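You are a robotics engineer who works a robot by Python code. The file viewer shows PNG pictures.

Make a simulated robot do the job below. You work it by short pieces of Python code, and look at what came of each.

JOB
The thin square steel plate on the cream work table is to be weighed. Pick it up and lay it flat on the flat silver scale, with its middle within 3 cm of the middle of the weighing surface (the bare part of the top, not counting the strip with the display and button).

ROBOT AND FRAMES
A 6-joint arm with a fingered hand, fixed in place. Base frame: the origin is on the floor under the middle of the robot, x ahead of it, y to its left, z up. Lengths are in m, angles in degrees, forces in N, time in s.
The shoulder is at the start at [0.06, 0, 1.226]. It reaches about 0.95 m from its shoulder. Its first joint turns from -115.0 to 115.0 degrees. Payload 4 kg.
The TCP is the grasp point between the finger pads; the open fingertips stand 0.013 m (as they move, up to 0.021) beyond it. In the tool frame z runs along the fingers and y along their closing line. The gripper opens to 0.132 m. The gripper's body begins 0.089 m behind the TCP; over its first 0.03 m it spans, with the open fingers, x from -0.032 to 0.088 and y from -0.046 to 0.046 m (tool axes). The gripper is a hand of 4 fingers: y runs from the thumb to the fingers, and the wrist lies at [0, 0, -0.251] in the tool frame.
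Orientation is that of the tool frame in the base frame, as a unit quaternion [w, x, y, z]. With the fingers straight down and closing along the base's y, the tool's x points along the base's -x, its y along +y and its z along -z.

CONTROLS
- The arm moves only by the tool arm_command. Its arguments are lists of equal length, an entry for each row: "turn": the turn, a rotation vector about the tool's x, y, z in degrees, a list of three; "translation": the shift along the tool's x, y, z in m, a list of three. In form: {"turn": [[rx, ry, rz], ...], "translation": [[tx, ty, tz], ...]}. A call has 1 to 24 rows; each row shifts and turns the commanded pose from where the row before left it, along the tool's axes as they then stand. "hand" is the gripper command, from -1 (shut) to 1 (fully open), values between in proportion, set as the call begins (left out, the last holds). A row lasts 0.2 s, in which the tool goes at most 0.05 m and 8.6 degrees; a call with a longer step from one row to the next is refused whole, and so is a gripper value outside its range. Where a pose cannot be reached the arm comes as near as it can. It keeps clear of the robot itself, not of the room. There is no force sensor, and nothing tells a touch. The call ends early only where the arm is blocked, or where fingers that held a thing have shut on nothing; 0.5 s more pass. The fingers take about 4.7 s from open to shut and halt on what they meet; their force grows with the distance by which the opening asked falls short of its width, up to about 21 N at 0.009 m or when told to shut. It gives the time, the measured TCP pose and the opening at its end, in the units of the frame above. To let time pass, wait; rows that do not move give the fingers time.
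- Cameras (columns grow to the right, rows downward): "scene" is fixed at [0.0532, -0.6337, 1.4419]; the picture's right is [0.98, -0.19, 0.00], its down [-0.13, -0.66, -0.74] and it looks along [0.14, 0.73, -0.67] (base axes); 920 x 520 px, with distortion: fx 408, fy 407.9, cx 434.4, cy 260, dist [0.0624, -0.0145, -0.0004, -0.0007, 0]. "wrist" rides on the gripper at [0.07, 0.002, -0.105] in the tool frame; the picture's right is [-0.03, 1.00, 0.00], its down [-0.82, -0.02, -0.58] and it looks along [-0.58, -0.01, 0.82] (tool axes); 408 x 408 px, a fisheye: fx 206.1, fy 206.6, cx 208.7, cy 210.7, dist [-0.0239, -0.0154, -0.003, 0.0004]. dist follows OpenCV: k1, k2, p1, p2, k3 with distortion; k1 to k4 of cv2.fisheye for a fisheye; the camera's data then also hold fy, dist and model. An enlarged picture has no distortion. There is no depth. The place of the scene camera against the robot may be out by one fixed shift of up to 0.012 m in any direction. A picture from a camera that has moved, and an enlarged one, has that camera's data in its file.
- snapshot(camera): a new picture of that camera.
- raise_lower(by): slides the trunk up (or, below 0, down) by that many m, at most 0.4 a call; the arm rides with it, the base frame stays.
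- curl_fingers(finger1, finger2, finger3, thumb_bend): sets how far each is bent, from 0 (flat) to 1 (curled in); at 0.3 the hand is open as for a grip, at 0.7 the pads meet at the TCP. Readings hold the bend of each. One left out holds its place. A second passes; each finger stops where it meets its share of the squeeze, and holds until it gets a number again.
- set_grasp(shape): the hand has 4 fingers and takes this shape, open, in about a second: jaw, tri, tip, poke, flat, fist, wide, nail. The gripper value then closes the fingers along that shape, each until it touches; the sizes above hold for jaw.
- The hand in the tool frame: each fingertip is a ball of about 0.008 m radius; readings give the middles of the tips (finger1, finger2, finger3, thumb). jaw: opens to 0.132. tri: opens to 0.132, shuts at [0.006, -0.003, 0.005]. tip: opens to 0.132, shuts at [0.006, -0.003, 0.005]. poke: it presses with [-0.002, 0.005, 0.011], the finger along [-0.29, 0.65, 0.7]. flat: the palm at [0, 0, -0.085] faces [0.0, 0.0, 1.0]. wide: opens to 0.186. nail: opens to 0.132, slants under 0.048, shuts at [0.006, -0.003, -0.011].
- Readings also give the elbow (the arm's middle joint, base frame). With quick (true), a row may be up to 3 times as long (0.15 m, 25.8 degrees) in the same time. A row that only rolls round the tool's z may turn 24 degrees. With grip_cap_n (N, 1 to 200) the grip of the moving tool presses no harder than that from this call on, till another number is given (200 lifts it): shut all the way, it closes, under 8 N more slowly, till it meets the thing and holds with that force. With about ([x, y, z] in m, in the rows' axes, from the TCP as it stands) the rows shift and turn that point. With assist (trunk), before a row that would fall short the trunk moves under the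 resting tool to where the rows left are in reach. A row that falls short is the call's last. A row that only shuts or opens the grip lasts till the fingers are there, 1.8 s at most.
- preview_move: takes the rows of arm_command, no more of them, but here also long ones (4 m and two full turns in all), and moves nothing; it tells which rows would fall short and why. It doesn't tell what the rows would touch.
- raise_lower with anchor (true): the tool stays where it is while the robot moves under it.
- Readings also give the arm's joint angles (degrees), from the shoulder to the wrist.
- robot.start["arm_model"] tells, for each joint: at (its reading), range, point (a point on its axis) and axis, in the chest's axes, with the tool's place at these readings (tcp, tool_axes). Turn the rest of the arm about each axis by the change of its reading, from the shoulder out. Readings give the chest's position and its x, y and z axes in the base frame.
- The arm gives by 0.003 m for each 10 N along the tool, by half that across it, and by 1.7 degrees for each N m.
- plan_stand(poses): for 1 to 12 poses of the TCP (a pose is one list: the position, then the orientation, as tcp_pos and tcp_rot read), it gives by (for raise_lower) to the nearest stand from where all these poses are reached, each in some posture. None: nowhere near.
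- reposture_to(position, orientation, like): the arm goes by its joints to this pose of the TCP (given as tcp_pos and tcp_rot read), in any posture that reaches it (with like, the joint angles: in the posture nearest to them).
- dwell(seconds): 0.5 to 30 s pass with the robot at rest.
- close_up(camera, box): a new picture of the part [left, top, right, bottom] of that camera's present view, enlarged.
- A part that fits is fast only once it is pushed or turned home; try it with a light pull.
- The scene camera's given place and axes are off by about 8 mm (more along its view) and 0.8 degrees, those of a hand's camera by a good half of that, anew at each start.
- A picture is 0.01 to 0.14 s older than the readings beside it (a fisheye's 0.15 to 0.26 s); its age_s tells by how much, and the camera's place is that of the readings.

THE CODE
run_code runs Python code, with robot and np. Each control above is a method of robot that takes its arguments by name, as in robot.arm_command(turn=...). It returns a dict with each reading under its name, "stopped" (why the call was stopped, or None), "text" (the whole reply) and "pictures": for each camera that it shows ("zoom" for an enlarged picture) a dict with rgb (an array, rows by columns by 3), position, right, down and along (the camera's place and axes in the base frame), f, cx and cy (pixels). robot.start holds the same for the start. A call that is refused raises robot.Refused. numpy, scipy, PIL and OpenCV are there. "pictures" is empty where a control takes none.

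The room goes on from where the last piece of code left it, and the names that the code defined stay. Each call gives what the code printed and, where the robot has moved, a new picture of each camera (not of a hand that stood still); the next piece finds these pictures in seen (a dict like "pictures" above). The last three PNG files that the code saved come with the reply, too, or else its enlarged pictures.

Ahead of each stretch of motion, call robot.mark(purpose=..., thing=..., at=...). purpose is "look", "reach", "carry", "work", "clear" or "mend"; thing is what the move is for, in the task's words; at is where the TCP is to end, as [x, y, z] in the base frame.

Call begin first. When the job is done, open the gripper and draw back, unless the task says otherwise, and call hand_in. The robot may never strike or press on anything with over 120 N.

Request:
begin()

```text
The code runs in /workdir/runs/start0.
time: 0.0
tcp_pos: [0.4799, -0.0493, 1.0947]
tcp_rot: [0.0, 0.0, 1.0, 0.0]
width: 0.1319
shape: jaw
bend: [0.3, 0.3, 0.3, 0.3]
fingertips: [[0.0178, 0.0746, 0.0049], [-0.0187, 0.0736, 0.0044], [-0.0188, -0.0744, 0.0057], [0.0176, -0.0742, 0.0052]]
joint angles: [6.8, 26.6, 0.0, 115.0, 0.0, 38.4, -96.9]
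elbow: [0.2659, -0.0267, 1.5564]
trunk travel left (down, up): [-0.933, 0.057]
chest position: [-0.0014, 0.0006, 1.226]
chest axes: [[1.0, -0.0002, 0.0], [0.0002, 1.0, 0.0], [0.0, 0.0, 1.0]]
at 0 s; pictures: scene, wrist
```

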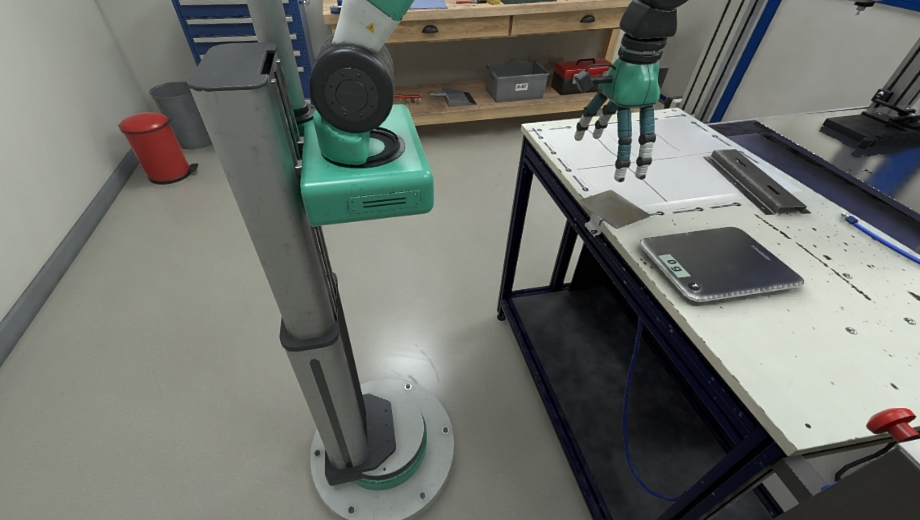

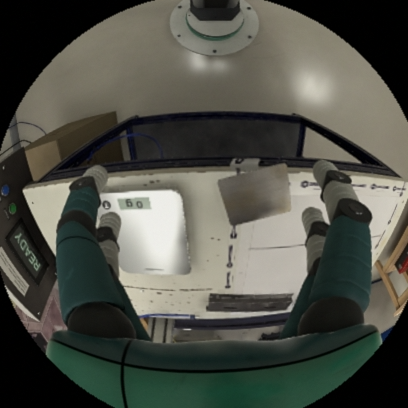

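```python
from PIL import Image
import cv2
S=robot.start
for k,v in S.items():
    if k not in('pictures','text'): print(k,v)
for c,p in S['pictures'].items():
    print(c,{k:v for k,v in p.items() if k!='rgb'})
z1=robot.close_up(camera='scene',box=[555,165,675,255])
z2=robot.close_up(camera='wrist',box=[200,140,310,250])
z3=robot.close_up(camera='scene',box=[620,200,820,320])
for z in (z1,z2,z3):
    print({k:(v if k!='rgb' else v.shape) for k,v in z['pictures']['zoom'].items()})
```

```text
stopped None
time 0.0
tcp_pos [0.4799, -0.0493, 1.0947]
tcp_rot [0.0, 0.0, 1.0, 0.0]
width 0.1319
shape jaw
bend [0.3, 0.3, 0.3, 0.3]
fingertips [[0.0178, 0.0746, 0.0049], [-0.0187, 0.0736, 0.0044], [-0.0188, -0.0744, 0.0057], [0.0176, -0.0742, 0.0052]]
joint angles [6.8, 26.6, 0.0, 115.0, 0.0, 38.4, -96.9]
elbow [0.2659, -0.0267, 1.5564]
trunk travel left (down, up) [-0.933, 0.057]
chest position [-0.0014, 0.0006, 1.226]
chest axes [[1.0, -0.0002, 0.0], [0.0002, 1.0, 0.0], [0.0, 0.0, 1.0]]
arm_model {'at': [6.84, 26.58, 0.0, 114.97, 0.01, 38.44, -96.86], 'range': [[-112.0, 112.0], [-18.0, 155.0], [0.0, 0.0], [2.0, 147.0], [-164.0, 164.0], [-115.0, 115.0], [-172.0, 172.0]], 'point': [[0.06, 0.0, -0.1], [0.06, 0.0, 0.0], [0.112, -0.0062, 0.1046], [0.2663, -0.0248, 0.3319], [0.3546, -0.0354, 0.2799], [0.4806, -0.0505, 0.12], [0.4806, -0.0505, 0.05]], 'axis': [[0.0, 0.0, -1.0], [0.1192, 0.9929, 0.0], [0.0, 0.0, 0.0], [0.1192, 0.9929, 0.0], [0.6173, -0.0741, -0.7832], [0.1193, 0.9929, 0.0001], [0.0, 0.0001, -1.0]], 'slides': [False, False, False, False, False, False, False], 'tcp': [0.4806, -0.0505, -0.1313], 'tool_axes': [[-1.0, -0.0001, 0.0], [-0.0001, 1.0, 0.0001], [0.0, 0.0001, -1.0]]}
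scene {'position': array([ 0.0532, -0.6337,  1.4419]), 'right': array([ 0.9809, -0.1947,  0.    ]), 'down': array([-0.131 , -0.66  , -0.7398]), 'along': array([ 0.1441,  0.7256, -0.6729]), 'f': 408.0, 'cx': 434.4, 'cy': 260.0, 'fy': 407.9, 'dist': array([ 0.0624, -0.0145, -0.0004, -0.0007,  0.    ]), 'model': 'radial', 'age_s': 0.048}
wrist {'position': array([ 0.4109, -0.0491,  1.1986]), 'right': array([ 2.570e-02,  9.997e-01, -6.000e-04]), 'down': array([ 0.8163, -0.0206,  0.5771]), 'along': array([ 0.5769, -0.0153, -0.8166]), 'f': 206.1, 'cx': 208.7, 'cy': 210.7, 'fy': 206.6, 'dist': array([-0.0239, -0.0154, -0.003 ,  0.0004]), 'model': 'fisheye', 'age_s': 0.216}
{'position': array([ 0.0532, -0.6337,  1.4419]), 'right': array([ 0.9809, -0.1947,  0.    ]), 'down': array([-0.131 , -0.66  , -0.7398]), 'along': array([ 0.1441,  0.7256, -0.6729]), 'f': 2361.3, 'cx': -570.2, 'cy': 545.4, 'age_s': 0.048, 'rgb': (518, 920, 3)}
{'position': array([ 0.4109, -0.0491,  1.1986]), 'right': array([ 2.570e-02,  9.997e-01, -6.000e-04]), 'down': array([ 0.8163, -0.0206,  0.5771]), 'along': array([ 0.5769, -0.0153, -0.8166]), 'f': 665.7, 'cx': 29.3, 'cy': 265.1, 'age_s': 0.216, 'rgb': (408, 408, 3)}
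{'position': array([ 0.0532, -0.6337,  1.4419]), 'right': array([ 0.9809, -0.1947,  0.    ]), 'down': array([-0.131 , -0.66  , -0.7398]), 'along': array([ 0.1441,  0.7256, -0.6729]), 'f': 1781.9, 'cx': -750.2, 'cy': 258.5, 'age_s': 0.048, 'rgb': (518, 920, 3)}
at 0 s; pictures: 002_zoom.png, 003_zoom.png, 004_zoom.png
```

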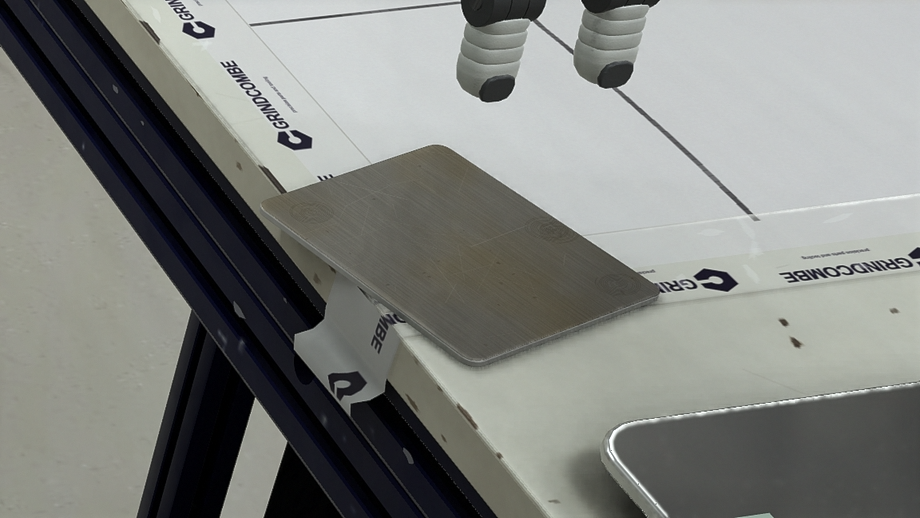

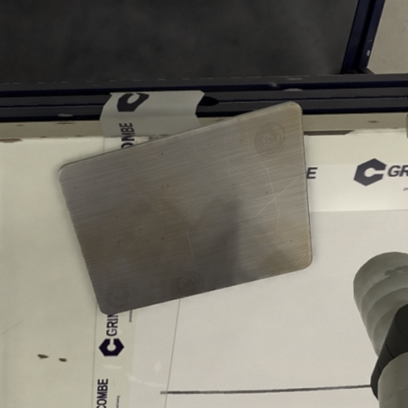

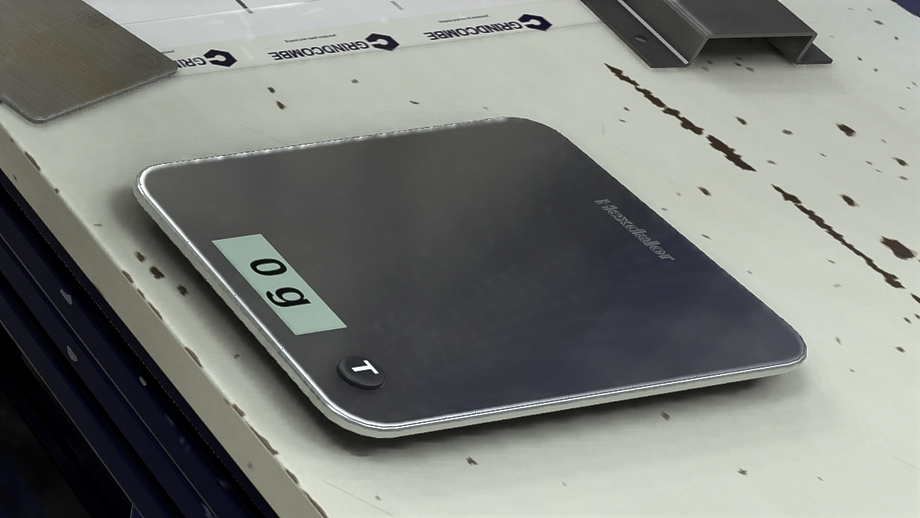

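```python
def ray(p,uv):
    u,v=uv
    if 'dist' in p:
        K=np.array([[p['f'],0,p['cx']],[0,p['fy'],p['cy']],[0,0,1.]])
        pt=np.array([[[u,v]]],float)
        if p['model']=='fisheye': x,y=cv2.fisheye.undistortPoints(pt,K,np.array(p['dist']))[0,0]
        else: x,y=cv2.undistortPoints(pt,K,np.array(p['dist']))[0,0]
    else:
        x,y=(u-p['cx'])/p['f'],(v-p['cy'])/p['f']
    d=x*np.array(p['right'])+y*np.array(p['down'])+np.array(p['along'])
    return np.array(p['position']),d/np.linalg.norm(d)
def tri(*rs):
    A=np.zeros((3,3));b=np.zeros(3)
    for o,d in rs:
        M=np.eye(3)-np.outer(d,d);A+=M;b+=M@o
    x=np.linalg.solve(A,b)
    return x,[np.linalg.norm(np.cross(x-o,d)) for o,d in rs]
def onz(p,uv,z):
    o,d=ray(p,uv);return o+d*(z-o[2])/d[2]
def proj(p,X):
    X=np.atleast_2d(X)-np.array(p['position'])
    c=np.stack([X@np.array(p['right']),X@np.array(p['down']),X@np.array(p['along'])],1)
    if 'dist' in p:
        K=np.array([[p['f'],0,p['cx']],[0,p['fy'],p['cy']],[0,0,1.]])
        if p['model']=='fisheye': return cv2.fisheye.projectPoints(c[None],np.zeros(3),np.zeros(3),K,np.array(p['dist']))[0][0]
        return cv2.projectPoints(c,np.zeros(3),np.zeros(3),K,np.array(p['dist']))[0][:,0]
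    return np.stack([c[:,0]/c[:,2]*p['f']+p['cx'],c[:,1]/c[:,2]*p['f']+p['cy']],1)
np.set_printoptions(precision=4,suppress=True)
P1,P2,P3=[z['pictures']['zoom'] for z in (z1,z2,z3)]
a=[(255,203),(438,141),(666,294),(474,365)];b=[(301,98),(312,266),(101,316),(56,167)]
C=[]
for u,v in zip(a,b):
    x,e=tri(ray(P1,u),ray(P2,v));print(x,e);C.append(x)
C=np.array(C);print([np.linalg.norm(C[i]-C[(i+1)%4]) for i in range(4)])
print('line end',tri(ray(P1,(757,220)),ray(P2,(161,393))))
print('spots',tri(ray(P1,(783,322)),ray(P2,(62,358))),tri(ray(P1,(796,342)),ray(P2,(43,356))))
z4=robot.close_up(camera='wrist',box=[85,170,205,290])
z5=robot.close_up(camera='wrist',box=[215,150,295,230])
z6=robot.close_up(camera='scene',box=[480,100,780,400])
P4,P5,P6=[z['pictures']['zoom'] for z in (z4,z5,z6)]
Image.fromarray(P4['rgb']).resize((1224,1224),Image.LANCZOS).save('a.png')
Image.fromarray(P5['rgb']).resize((1224,1224),Image.LANCZOS).save('b.png')
Image.fromarray(P6['rgb']).save('c.png')
```

```text
[0.524  0.0681 0.915 ] [np.float64(0.0003885456936916995), np.float64(0.0003885456936915644)]
[0.6147 0.092  0.9172] [np.float64(0.0006322050761209033), np.float64(0.0006322050761208215)]
[ 0.6503 -0.0156  0.9122] [np.float64(0.0011001749413227478), np.float64(0.0011001749413227931)]
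[ 0.5575 -0.0406  0.9119] [np.float64(0.0009943389709885393), np.float64(0.0009943389709887024)]
[np.float64(0.09380649432654466), np.float64(0.1133965763097031), np.float64(0.09614620998832044), np.float64(0.11371426504255866)]
line end (array([0.7154, 0.024 , 0.9099]), [np.float64(0.0016337844419974077), np.float64(0.0016337844419977811)])
spots (array([ 0.6853, -0.0372,  0.9093]), [np.float64(0.0017779277900718546), np.float64(0.0017779277900720797)]) (array([ 0.6836, -0.0484,  0.9088]), [np.float64(0.001518640094672387), np.float64(0.0015186400946726345)])
at 0 s; pictures: a.png, b.png, c.png
```

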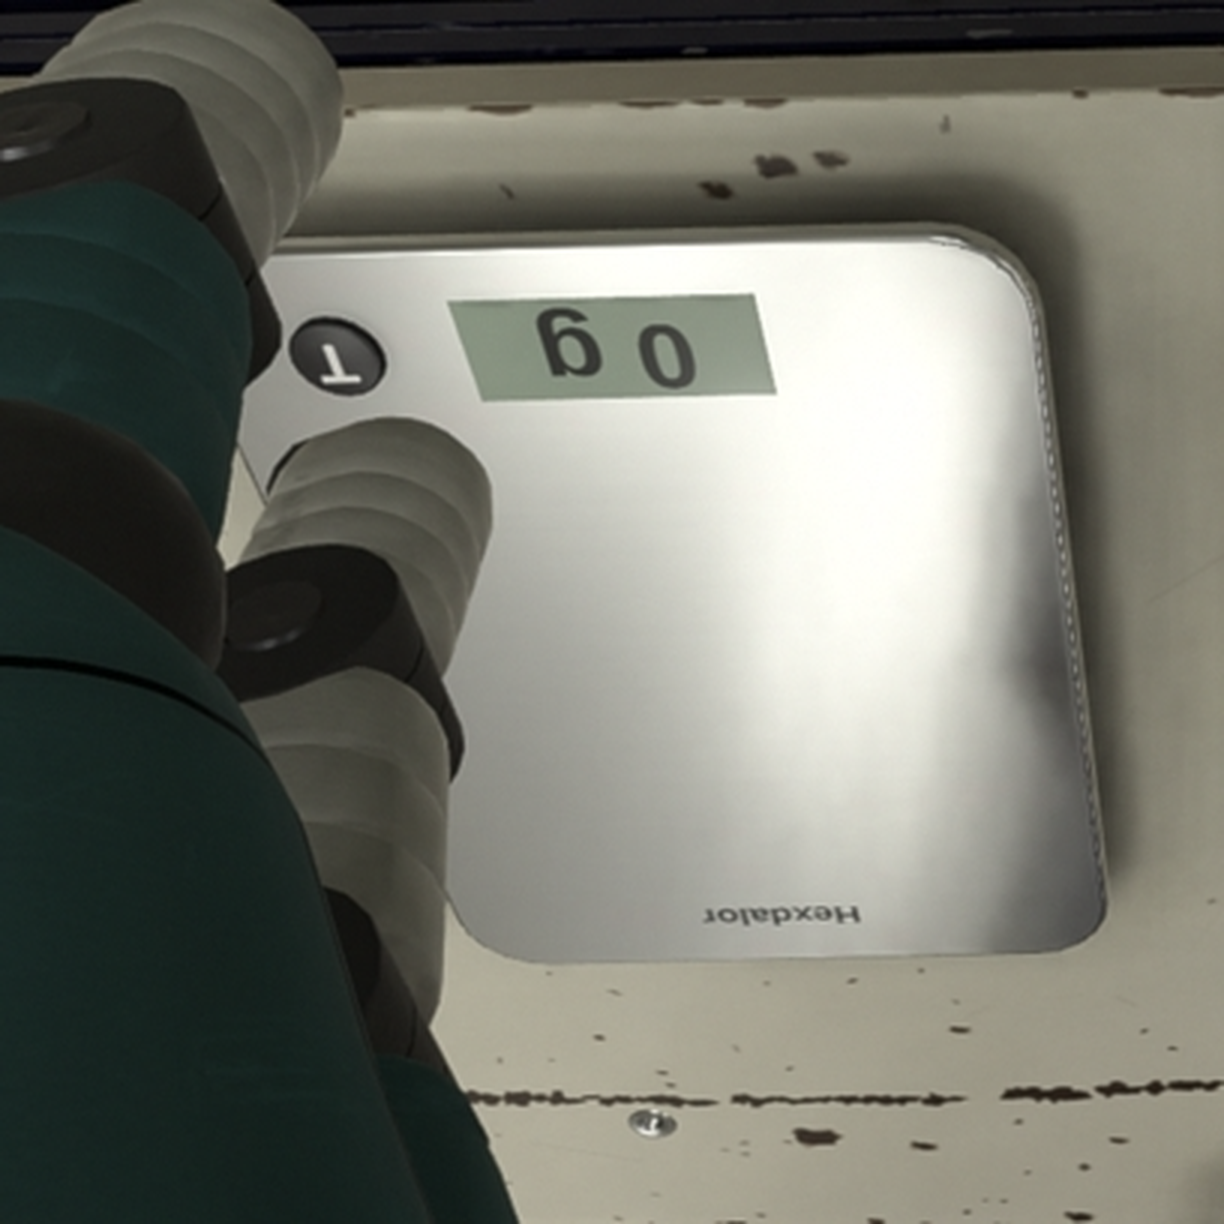

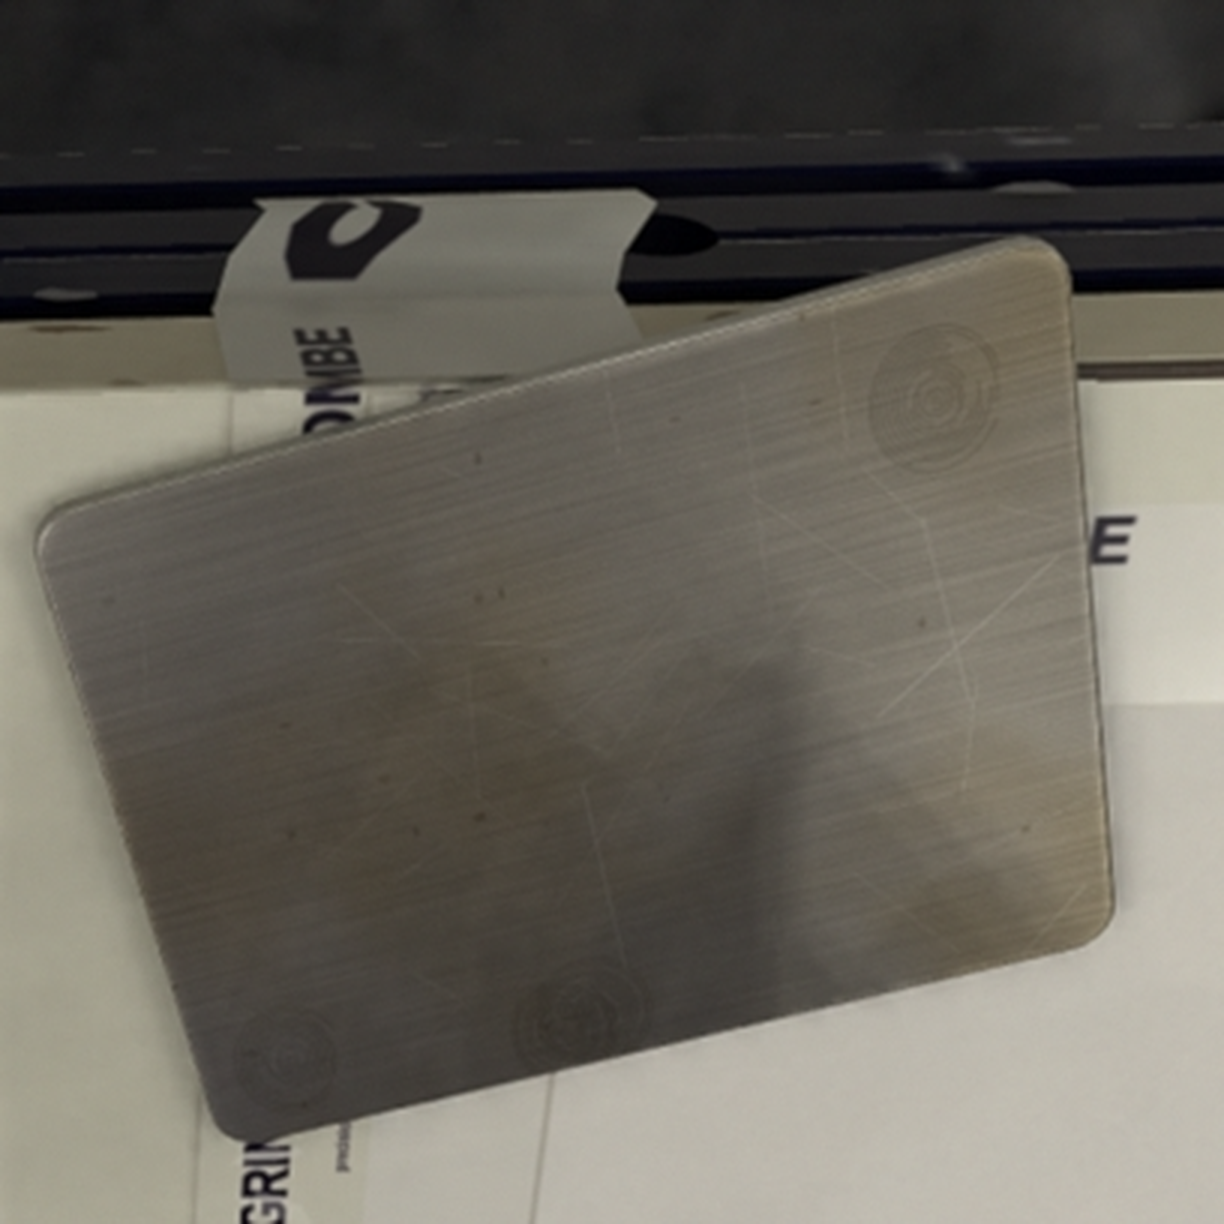

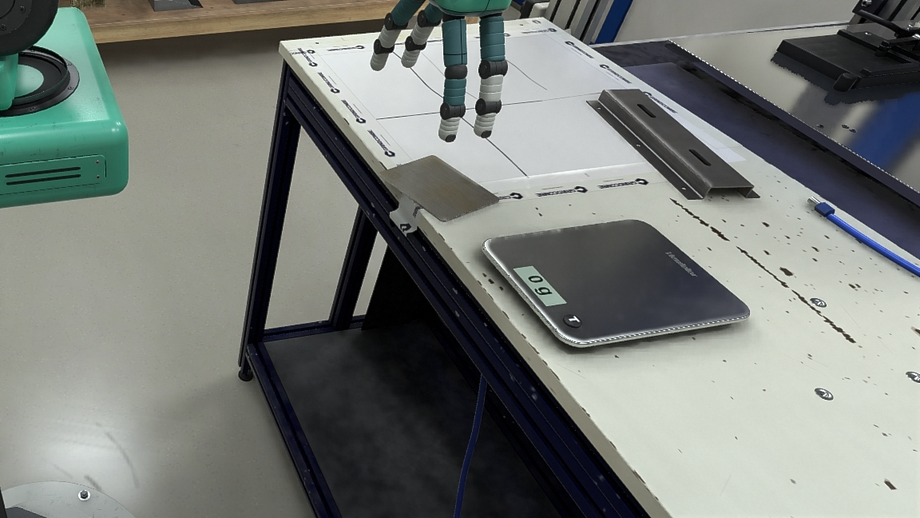

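```python
z7=robot.close_up(camera='scene',box=[560,60,680,190])
z8=robot.close_up(camera='scene',box=[590,205,650,235])
z9=robot.close_up(camera='scene',box=[565,90,635,150])
P7,P8,P9=[z['pictures']['zoom'] for z in (z7,z8,z9)]
for p in (P7,P8,P9): print(p['f'])
Image.fromarray(P7['rgb'][:,200:720]).resize((1040,1036),Image.LANCZOS).save('a.png')
Image.fromarray(P8['rgb']).resize((1840,1036),Image.LANCZOS).save('b.png')
Image.fromarray(S['pictures']['wrist']['rgb']).resize((1224,1224),Image.LANCZOS).save('c.png')
```

```text
1651.3
6445.2
3566.1
at 0 s; pictures: a.png, b.png, c.png
```

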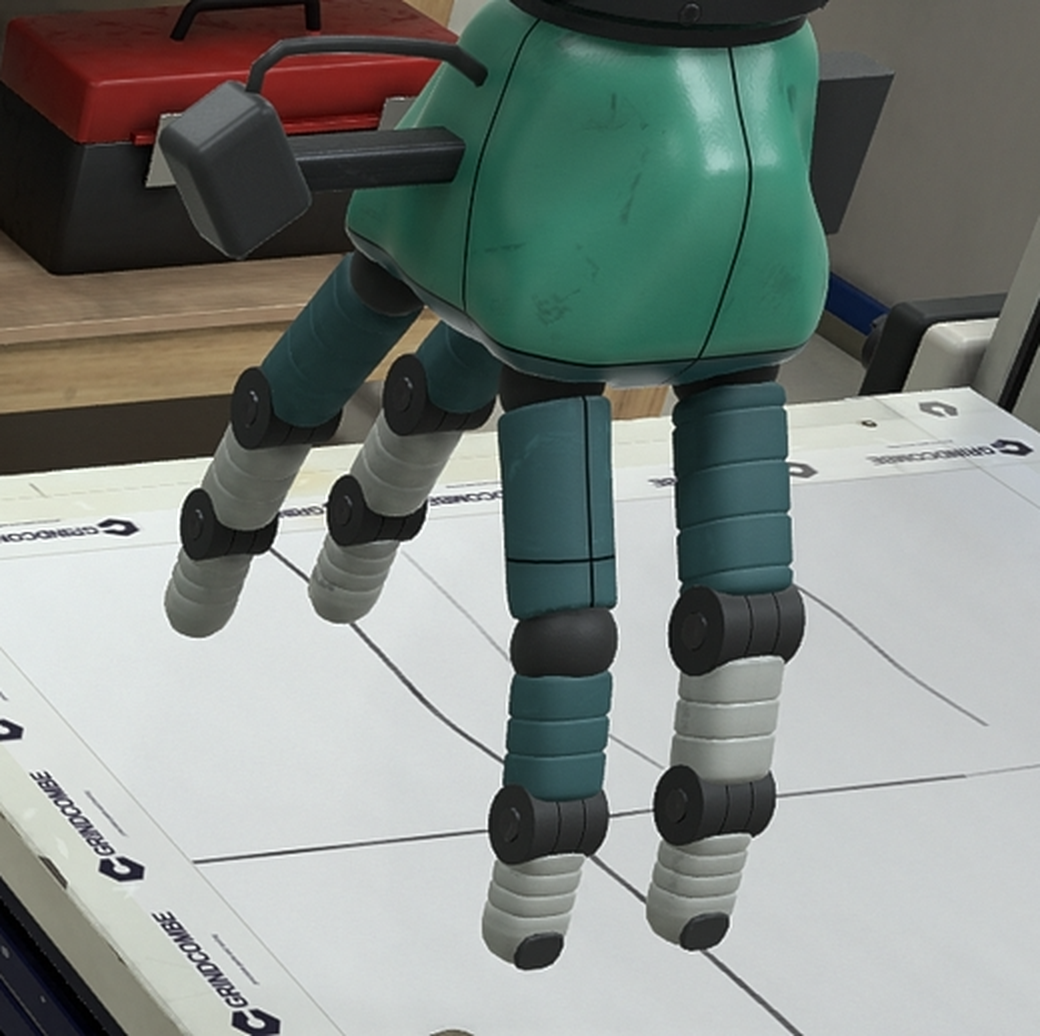

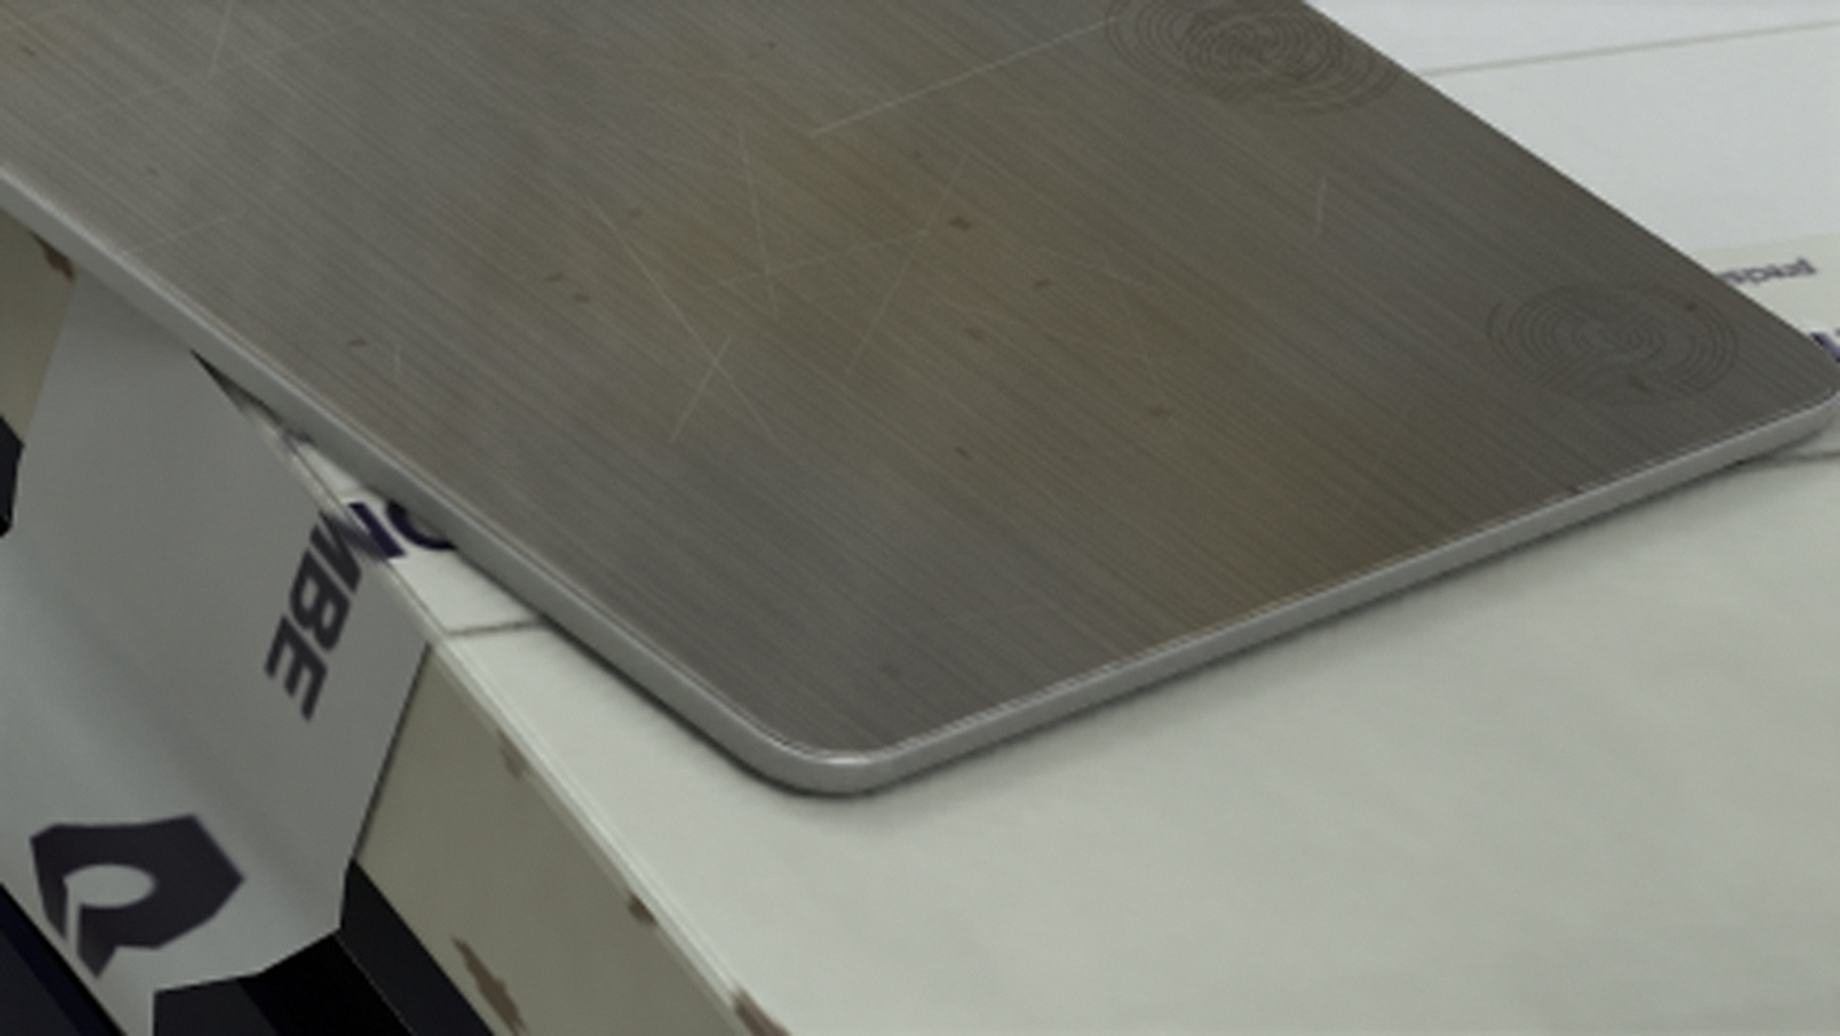

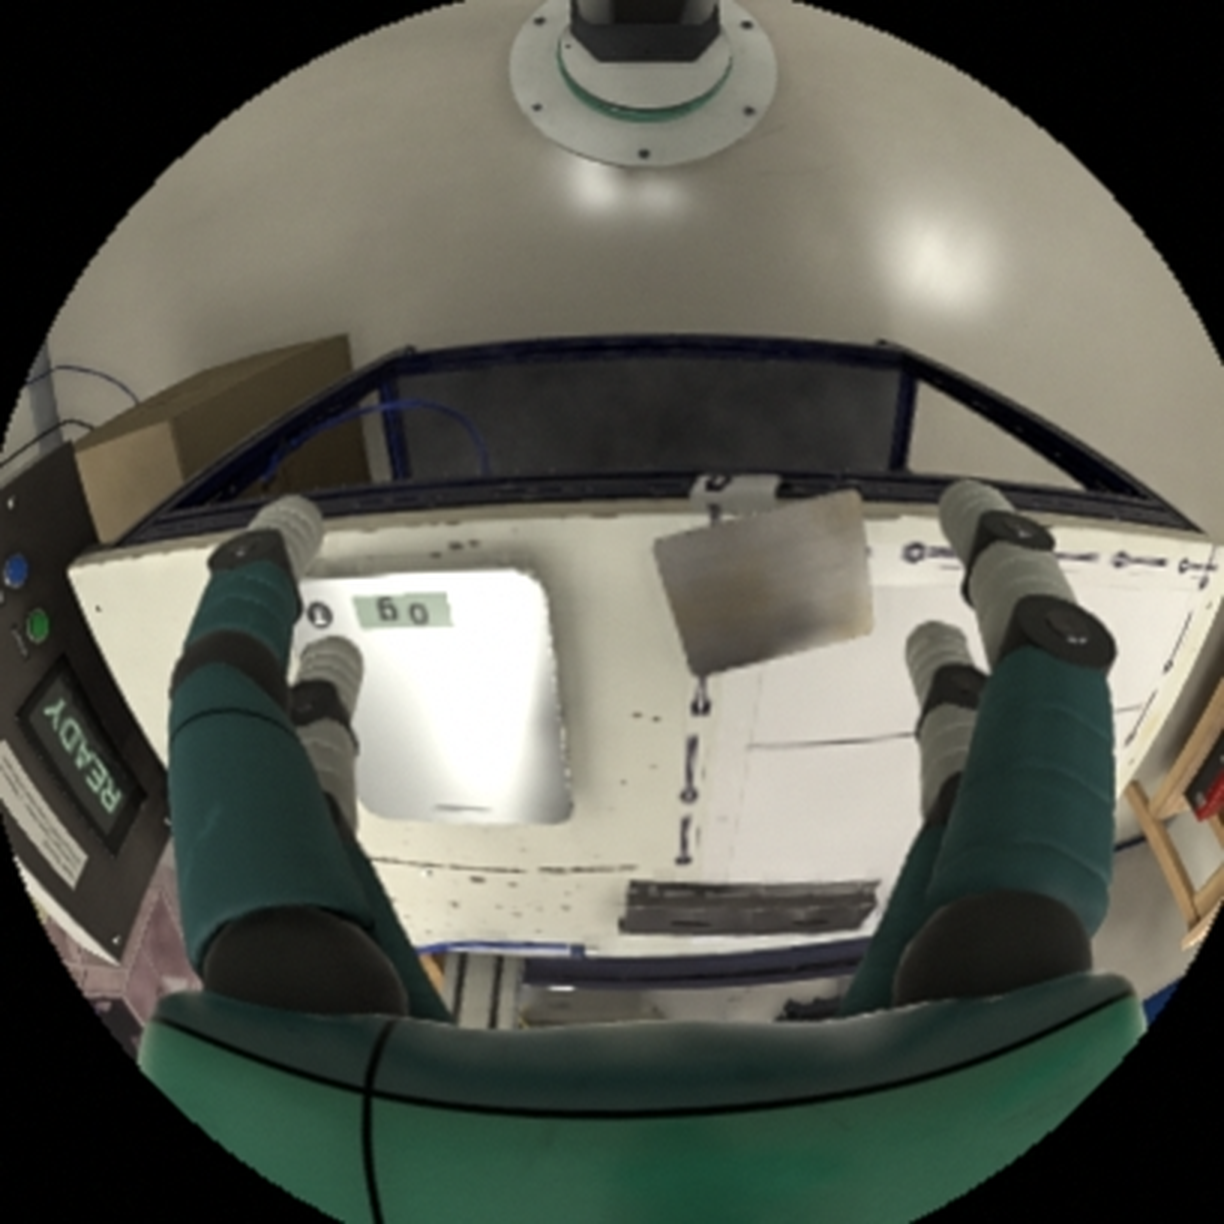

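```python
from scipy.spatial.transform import Rotation as Rot
def Rq(q): return Rot.from_quat([q[1],q[2],q[3],q[0]])
def tips(r): return np.array(r['tcp_pos'])+Rq(r['tcp_rot']).apply(np.array(r['fingertips']))
T0=tips(S)
print(proj(P7,T0))
print('thick',proj(P8,[[0.56,-0.038,0.912],[0.56,-0.038,0.911]]))
wl=robot.close_up(camera='wrist',box=[60,155,150,245])['pictures']['zoom']
wr=robot.close_up(camera='wrist',box=[275,150,365,240])['pictures']['zoom']
def sph(p,c,r=0.008,n=60):
    o=np.array(p['position']);d=c-o;L=np.linalg.norm(d);d/=L
    a=np.cross(d,[0.3,0.2,1]);a/=np.linalg.norm(a);b=np.cross(d,a)
    t=np.linspace(0,2*np.pi,n);rr=r*np.sqrt(1-(r/L)**2)
    return proj(p,c-d*r*r/L+rr*(np.outer(np.cos(t),a)+np.outer(np.sin(t),b)))
def draw(p,T,s=2):
    im=cv2.resize(p['rgb'],None,fx=s,fy=s,interpolation=cv2.INTER_CUBIC)
    for c in T:
        for q in sph(p,c):
            if np.all(np.abs(q)<5000): cv2.circle(im,tuple(int(round(v)) for v in (q+0.5)*s-0.5),1,(255,0,0),-1)
    return im
Image.fromarray(np.hstack([draw(wl,T0),draw(wr,T0)])).save('a.png')
Image.fromarray(draw(P7,T0)).save('b.png')
def ortho(p,z,x0=0.48,x1=0.86,y0=-0.34,y1=0.16,res=0.0005):
    xs=np.arange(x1,x0,-res);ys=np.arange(y1,y0,-res)
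    X,Y=np.meshgrid(xs,ys,indexing='ij')
    uv=proj(p,np.stack([X.ravel(),Y.ravel(),np.full(X.size,z)],1)).reshape(X.shape+(2,)).astype(np.float32)
    return cv2.remap(p['rgb'],uv[...,0],uv[...,1],cv2.INTER_CUBIC)
Image.fromarray(np.hstack([ortho(P6,0.91),ortho(S['pictures']['wrist'],0.91)])).save('c.png')
```

```text
[[304.9559 308.1361]
 [378.2    301.2297]
 [553.1597 465.4677]
 [471.347  473.3561]]
thick [[414.306  378.1613]
 [412.0823 384.0836]]
at 0 s; pictures: a.png, b.png, c.png
```

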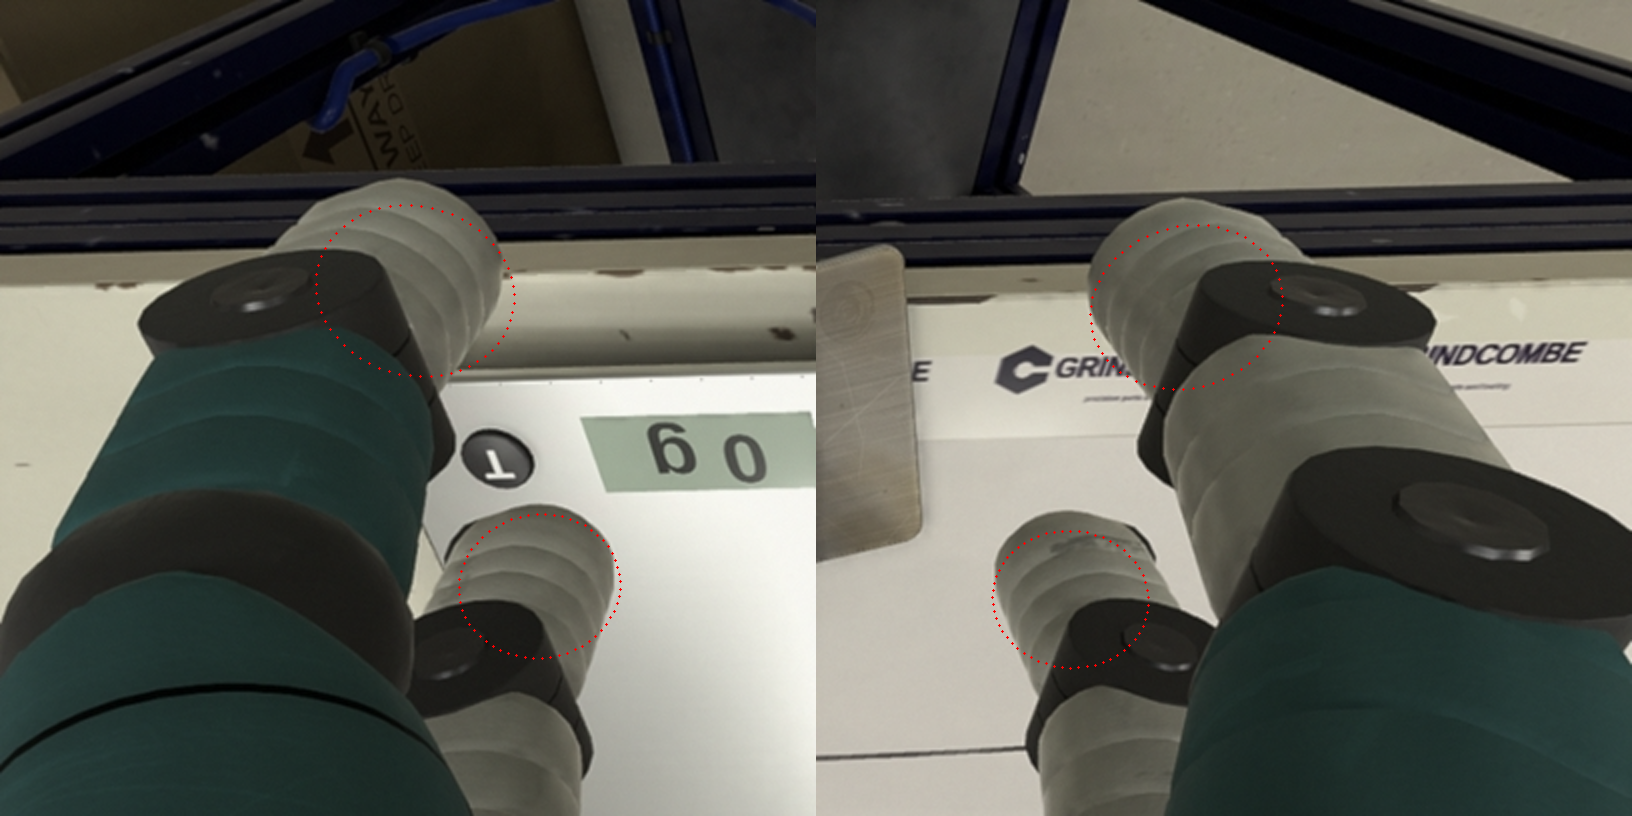

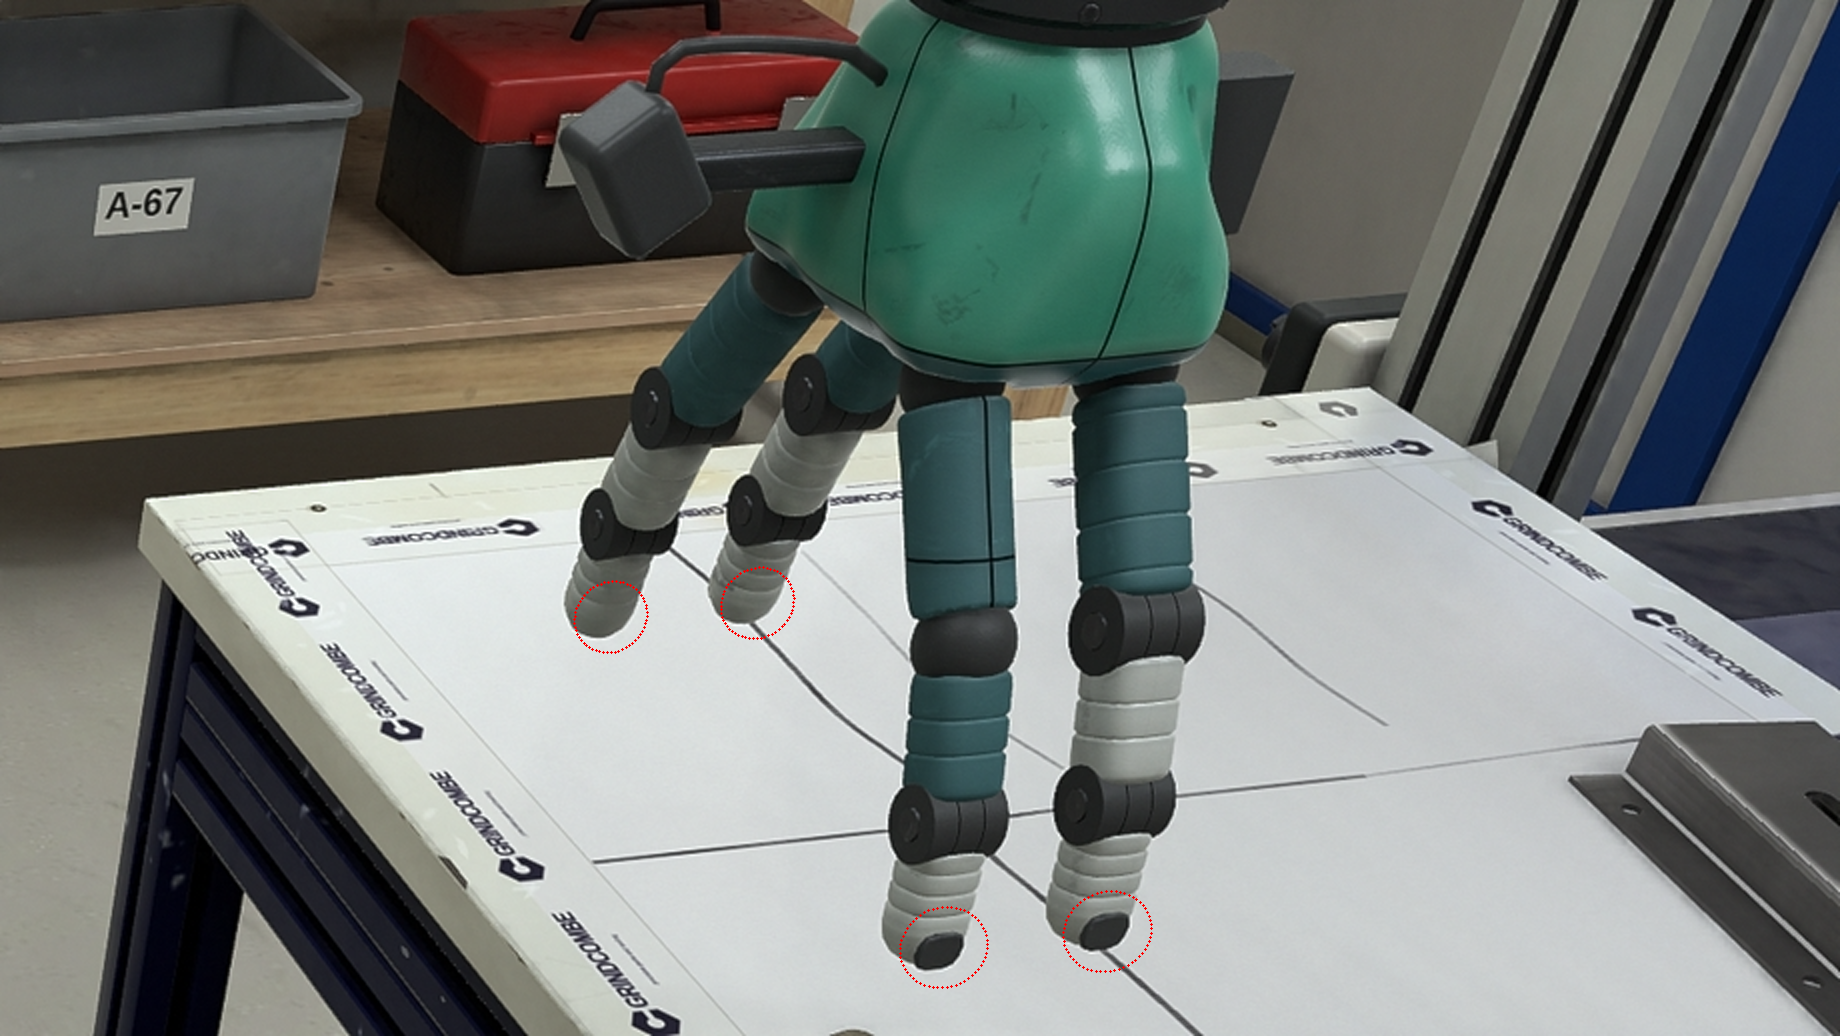

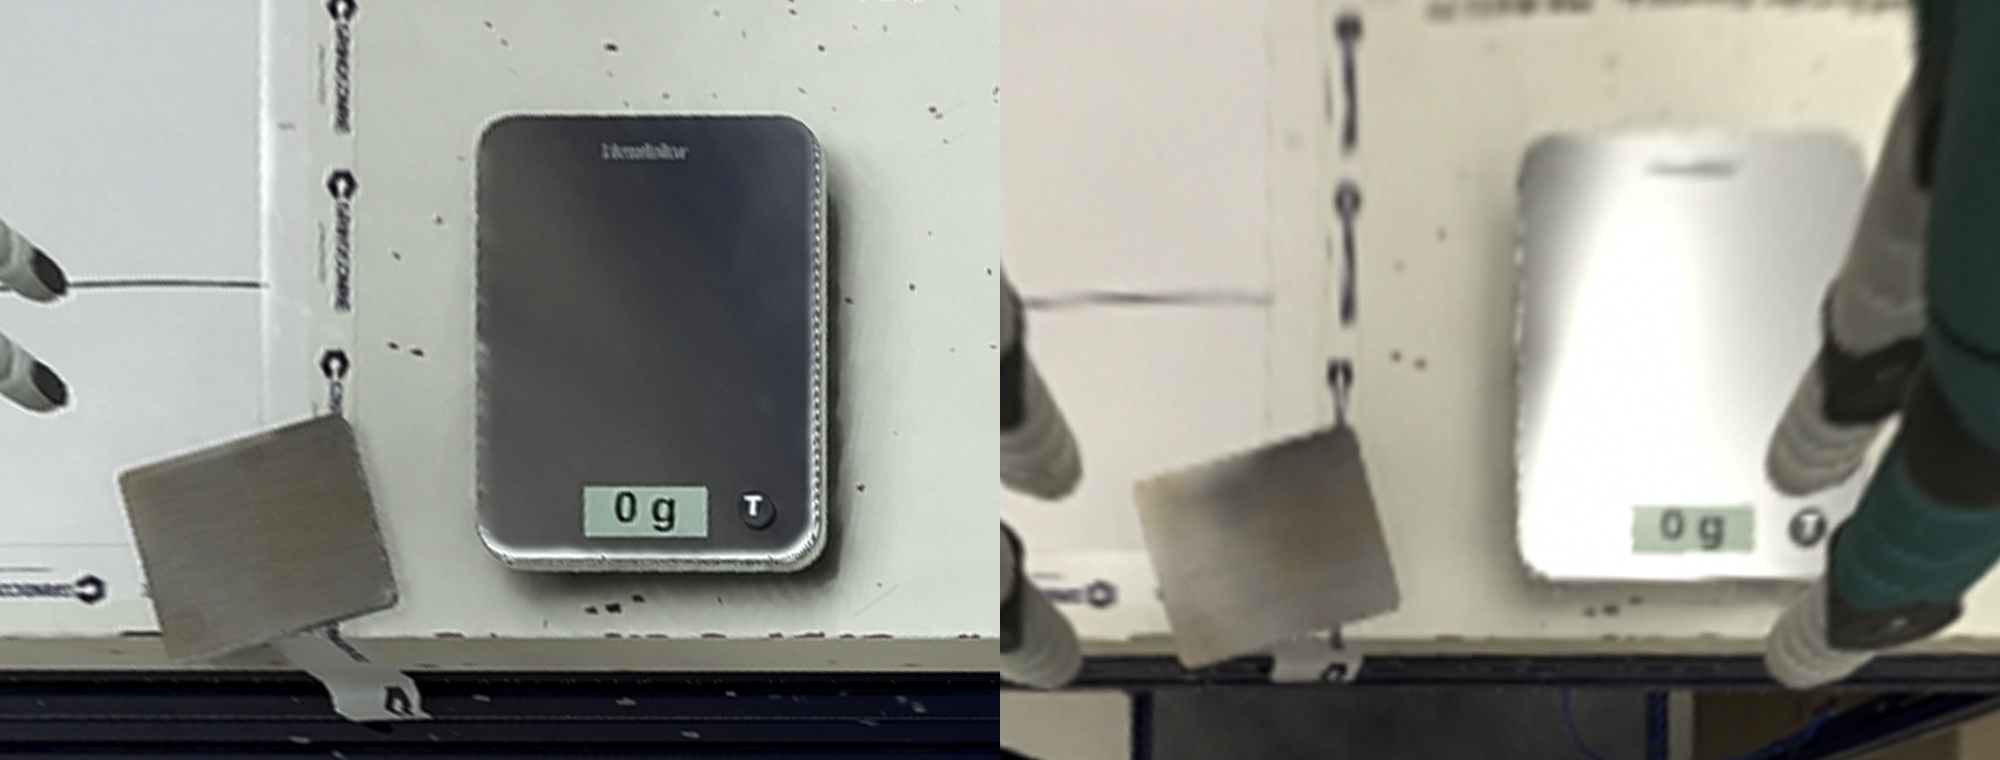

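```python
from scipy.spatial.transform import Slerp
R0=Rq([0,0,1,0])
def Ryaw(a): return Rot.from_euler('z',a,degrees=True)*R0
cmd={'p':np.array(S['tcp_pos']),'R':R0}
def rows(poses):
    p,R=cmd['p'],cmd['R'];tu=[];tr=[]
    for q,Q in poses:
        tr.append(R.inv().apply(np.array(q)-p).tolist());tu.append((R.inv()*Q).as_rotvec(degrees=True).tolist());p,R=np.array(q),Q
    return dict(turn=tu,translation=tr)
def path(p1,R1,n,via=()):
    pts=[cmd['p']]+[np.array(v) for v in via]+[np.array(p1)]
    sl=Slerp([0,1],Rot.concatenate([cmd['R'],R1]));out=[]
    for i in range(1,n+1):
        t=i/n;s=min(1,t*t*(3-2*t));P=list(pts)
        while len(P)>1:P=[(1-s)*a+s*b for a,b in zip(P,P[1:])]
        out.append((P[0],sl(s)))
    return out
def show(r):
    for k in('stopped','time','tcp_pos','tcp_rot','width','bend','fingertips'):print(k,r.get(k))
    print('cmd',cmd['p'],'rot err',(cmd['R'].inv()*Rq(r['tcp_rot'])).as_rotvec(degrees=True))
def go(poses,**kw):
    r=robot.arm_command(**rows(poses),**kw)
    cmd['p'],cmd['R']=np.array(poses[-1][0]),poses[-1][1];show(r);return r
# more start pictures for the calibration (robot at rest)
W0=[robot.close_up(camera='wrist',box=b)['pictures']['zoom'] for b in ([170,210,260,300],[130,160,220,250],[240,160,330,250],[215,230,305,320])]+[P4,P5,P2]
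SC=[robot.close_up(camera='scene',box=b)['pictures']['zoom'] for b in ([630,170,780,255],[600,215,750,300],[720,190,870,275])]+[P1,P3]
pp=path([0.586,0.026,0.965],Ryaw(17),9,via=[[0.586,0.026,1.06]])
print(robot.preview_move(**rows(pp))['text'])
robot.mark(purpose='reach',thing='thin square steel plate',at=[0.586,0.026,0.924])
r1=go(pp,hand=0.88)
Image.fromarray(P1['rgb']).save('a.png')
```

```text
every row is in reach
fingertips at the last pose, as now bent (base frame): [[0.548, 0.09, 0.96], [0.582, 0.101, 0.96], [0.626, -0.041, 0.96], [0.591, -0.051, 0.96]]
stopped None
time 2.4
tcp_pos [0.5853, 0.0246, 0.9653]
tcp_rot [0.001, -0.145, 0.989, -0.002]
width 0.1229
bend [0.33, 0.33, 0.33, 0.33]
fingertips [[0.0174, 0.0703, 0.005], [-0.0178, 0.0699, 0.0054], [-0.0174, -0.0701, 0.0052], [0.0173, -0.0698, 0.0047]]
cmd [0.586 0.026 0.965] rot err [ 0.2437 -0.0795  0.3183]
at 2 s; pictures: scene, wrist, a.png
```

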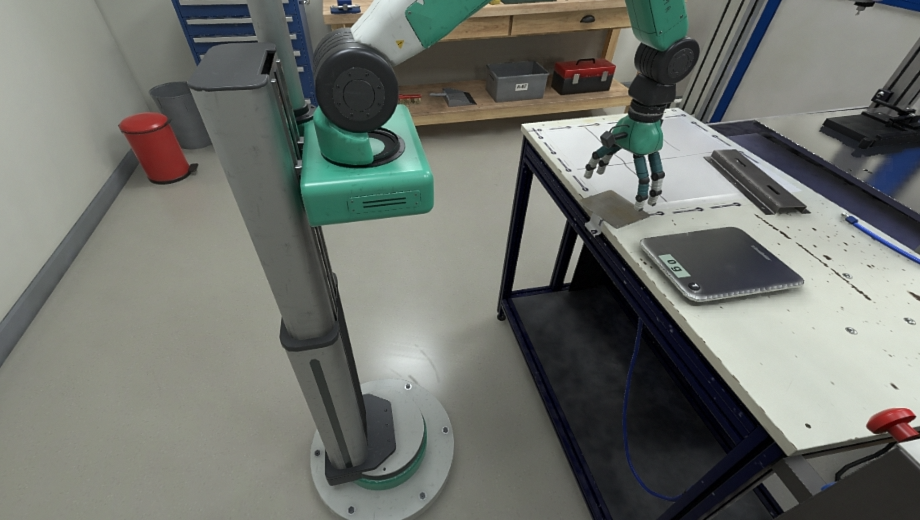

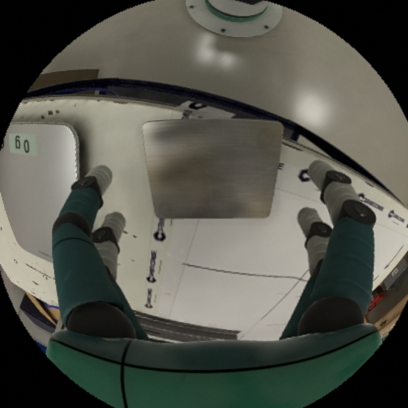

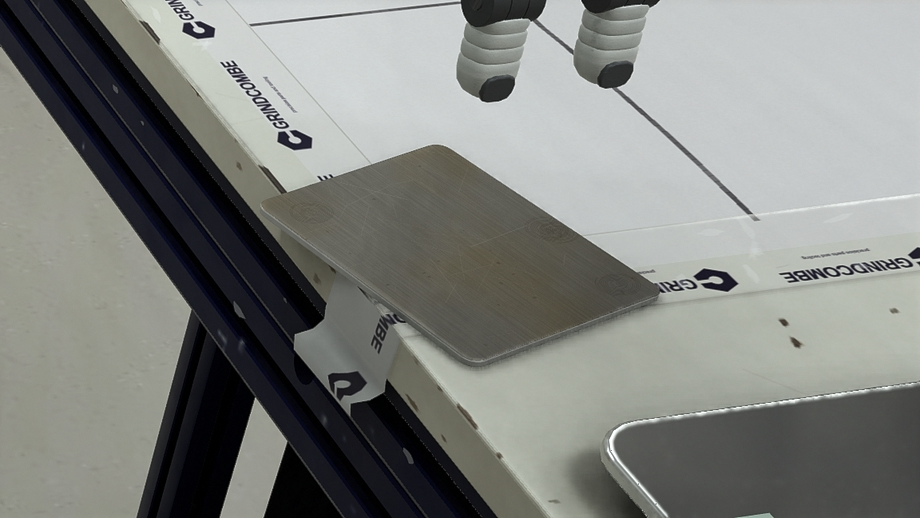

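```python
def cu(c,b): return robot.close_up(camera=c,box=b)['pictures']['zoom']
W1=[cu('wrist',b) for b in ([125,85,295,255],[120,200,220,300],[230,120,330,220],[20,80,120,180],[125,90,225,190],[180,220,280,320])]
wl1=cu('wrist',[60,155,150,245]);wr1=cu('wrist',[275,150,365,240])
s1=cu('scene',[570,145,690,235])
T1=tips(r1)
Image.fromarray(np.hstack([draw(wl1,T1),draw(wr1,T1)])).save('a.png')
Image.fromarray(draw(s1,T1)).save('b.png')
def mosaic(ps,z,**kw):
    out=None
    for p in sorted(ps,key=lambda p:p['f']):
        im=ortho(p,z,**kw);q=dict(p);q['rgb']=np.full_like(p['rgb'],255);m=cv2.erode(ortho(q,z,**kw)[...,0],np.ones((5,5)))>250
        if out is None: out=np.zeros_like(im)
        out[m]=im[m]
    return out
kw=dict(x0=0.50,x1=0.86,y0=-0.2,y1=0.16,res=0.0005)
M=[mosaic(ps,0.91,**kw) for ps in (SC,W0,W1)]
Image.fromarray(np.hstack(M)).save('c.png')
print(W1[0]['position'],W1[0]['along'])
```

```text
[0.5188 0.0057 1.0696] [ 0.5591  0.1482 -0.8157]
at 2 s; pictures: a.png, b.png
```

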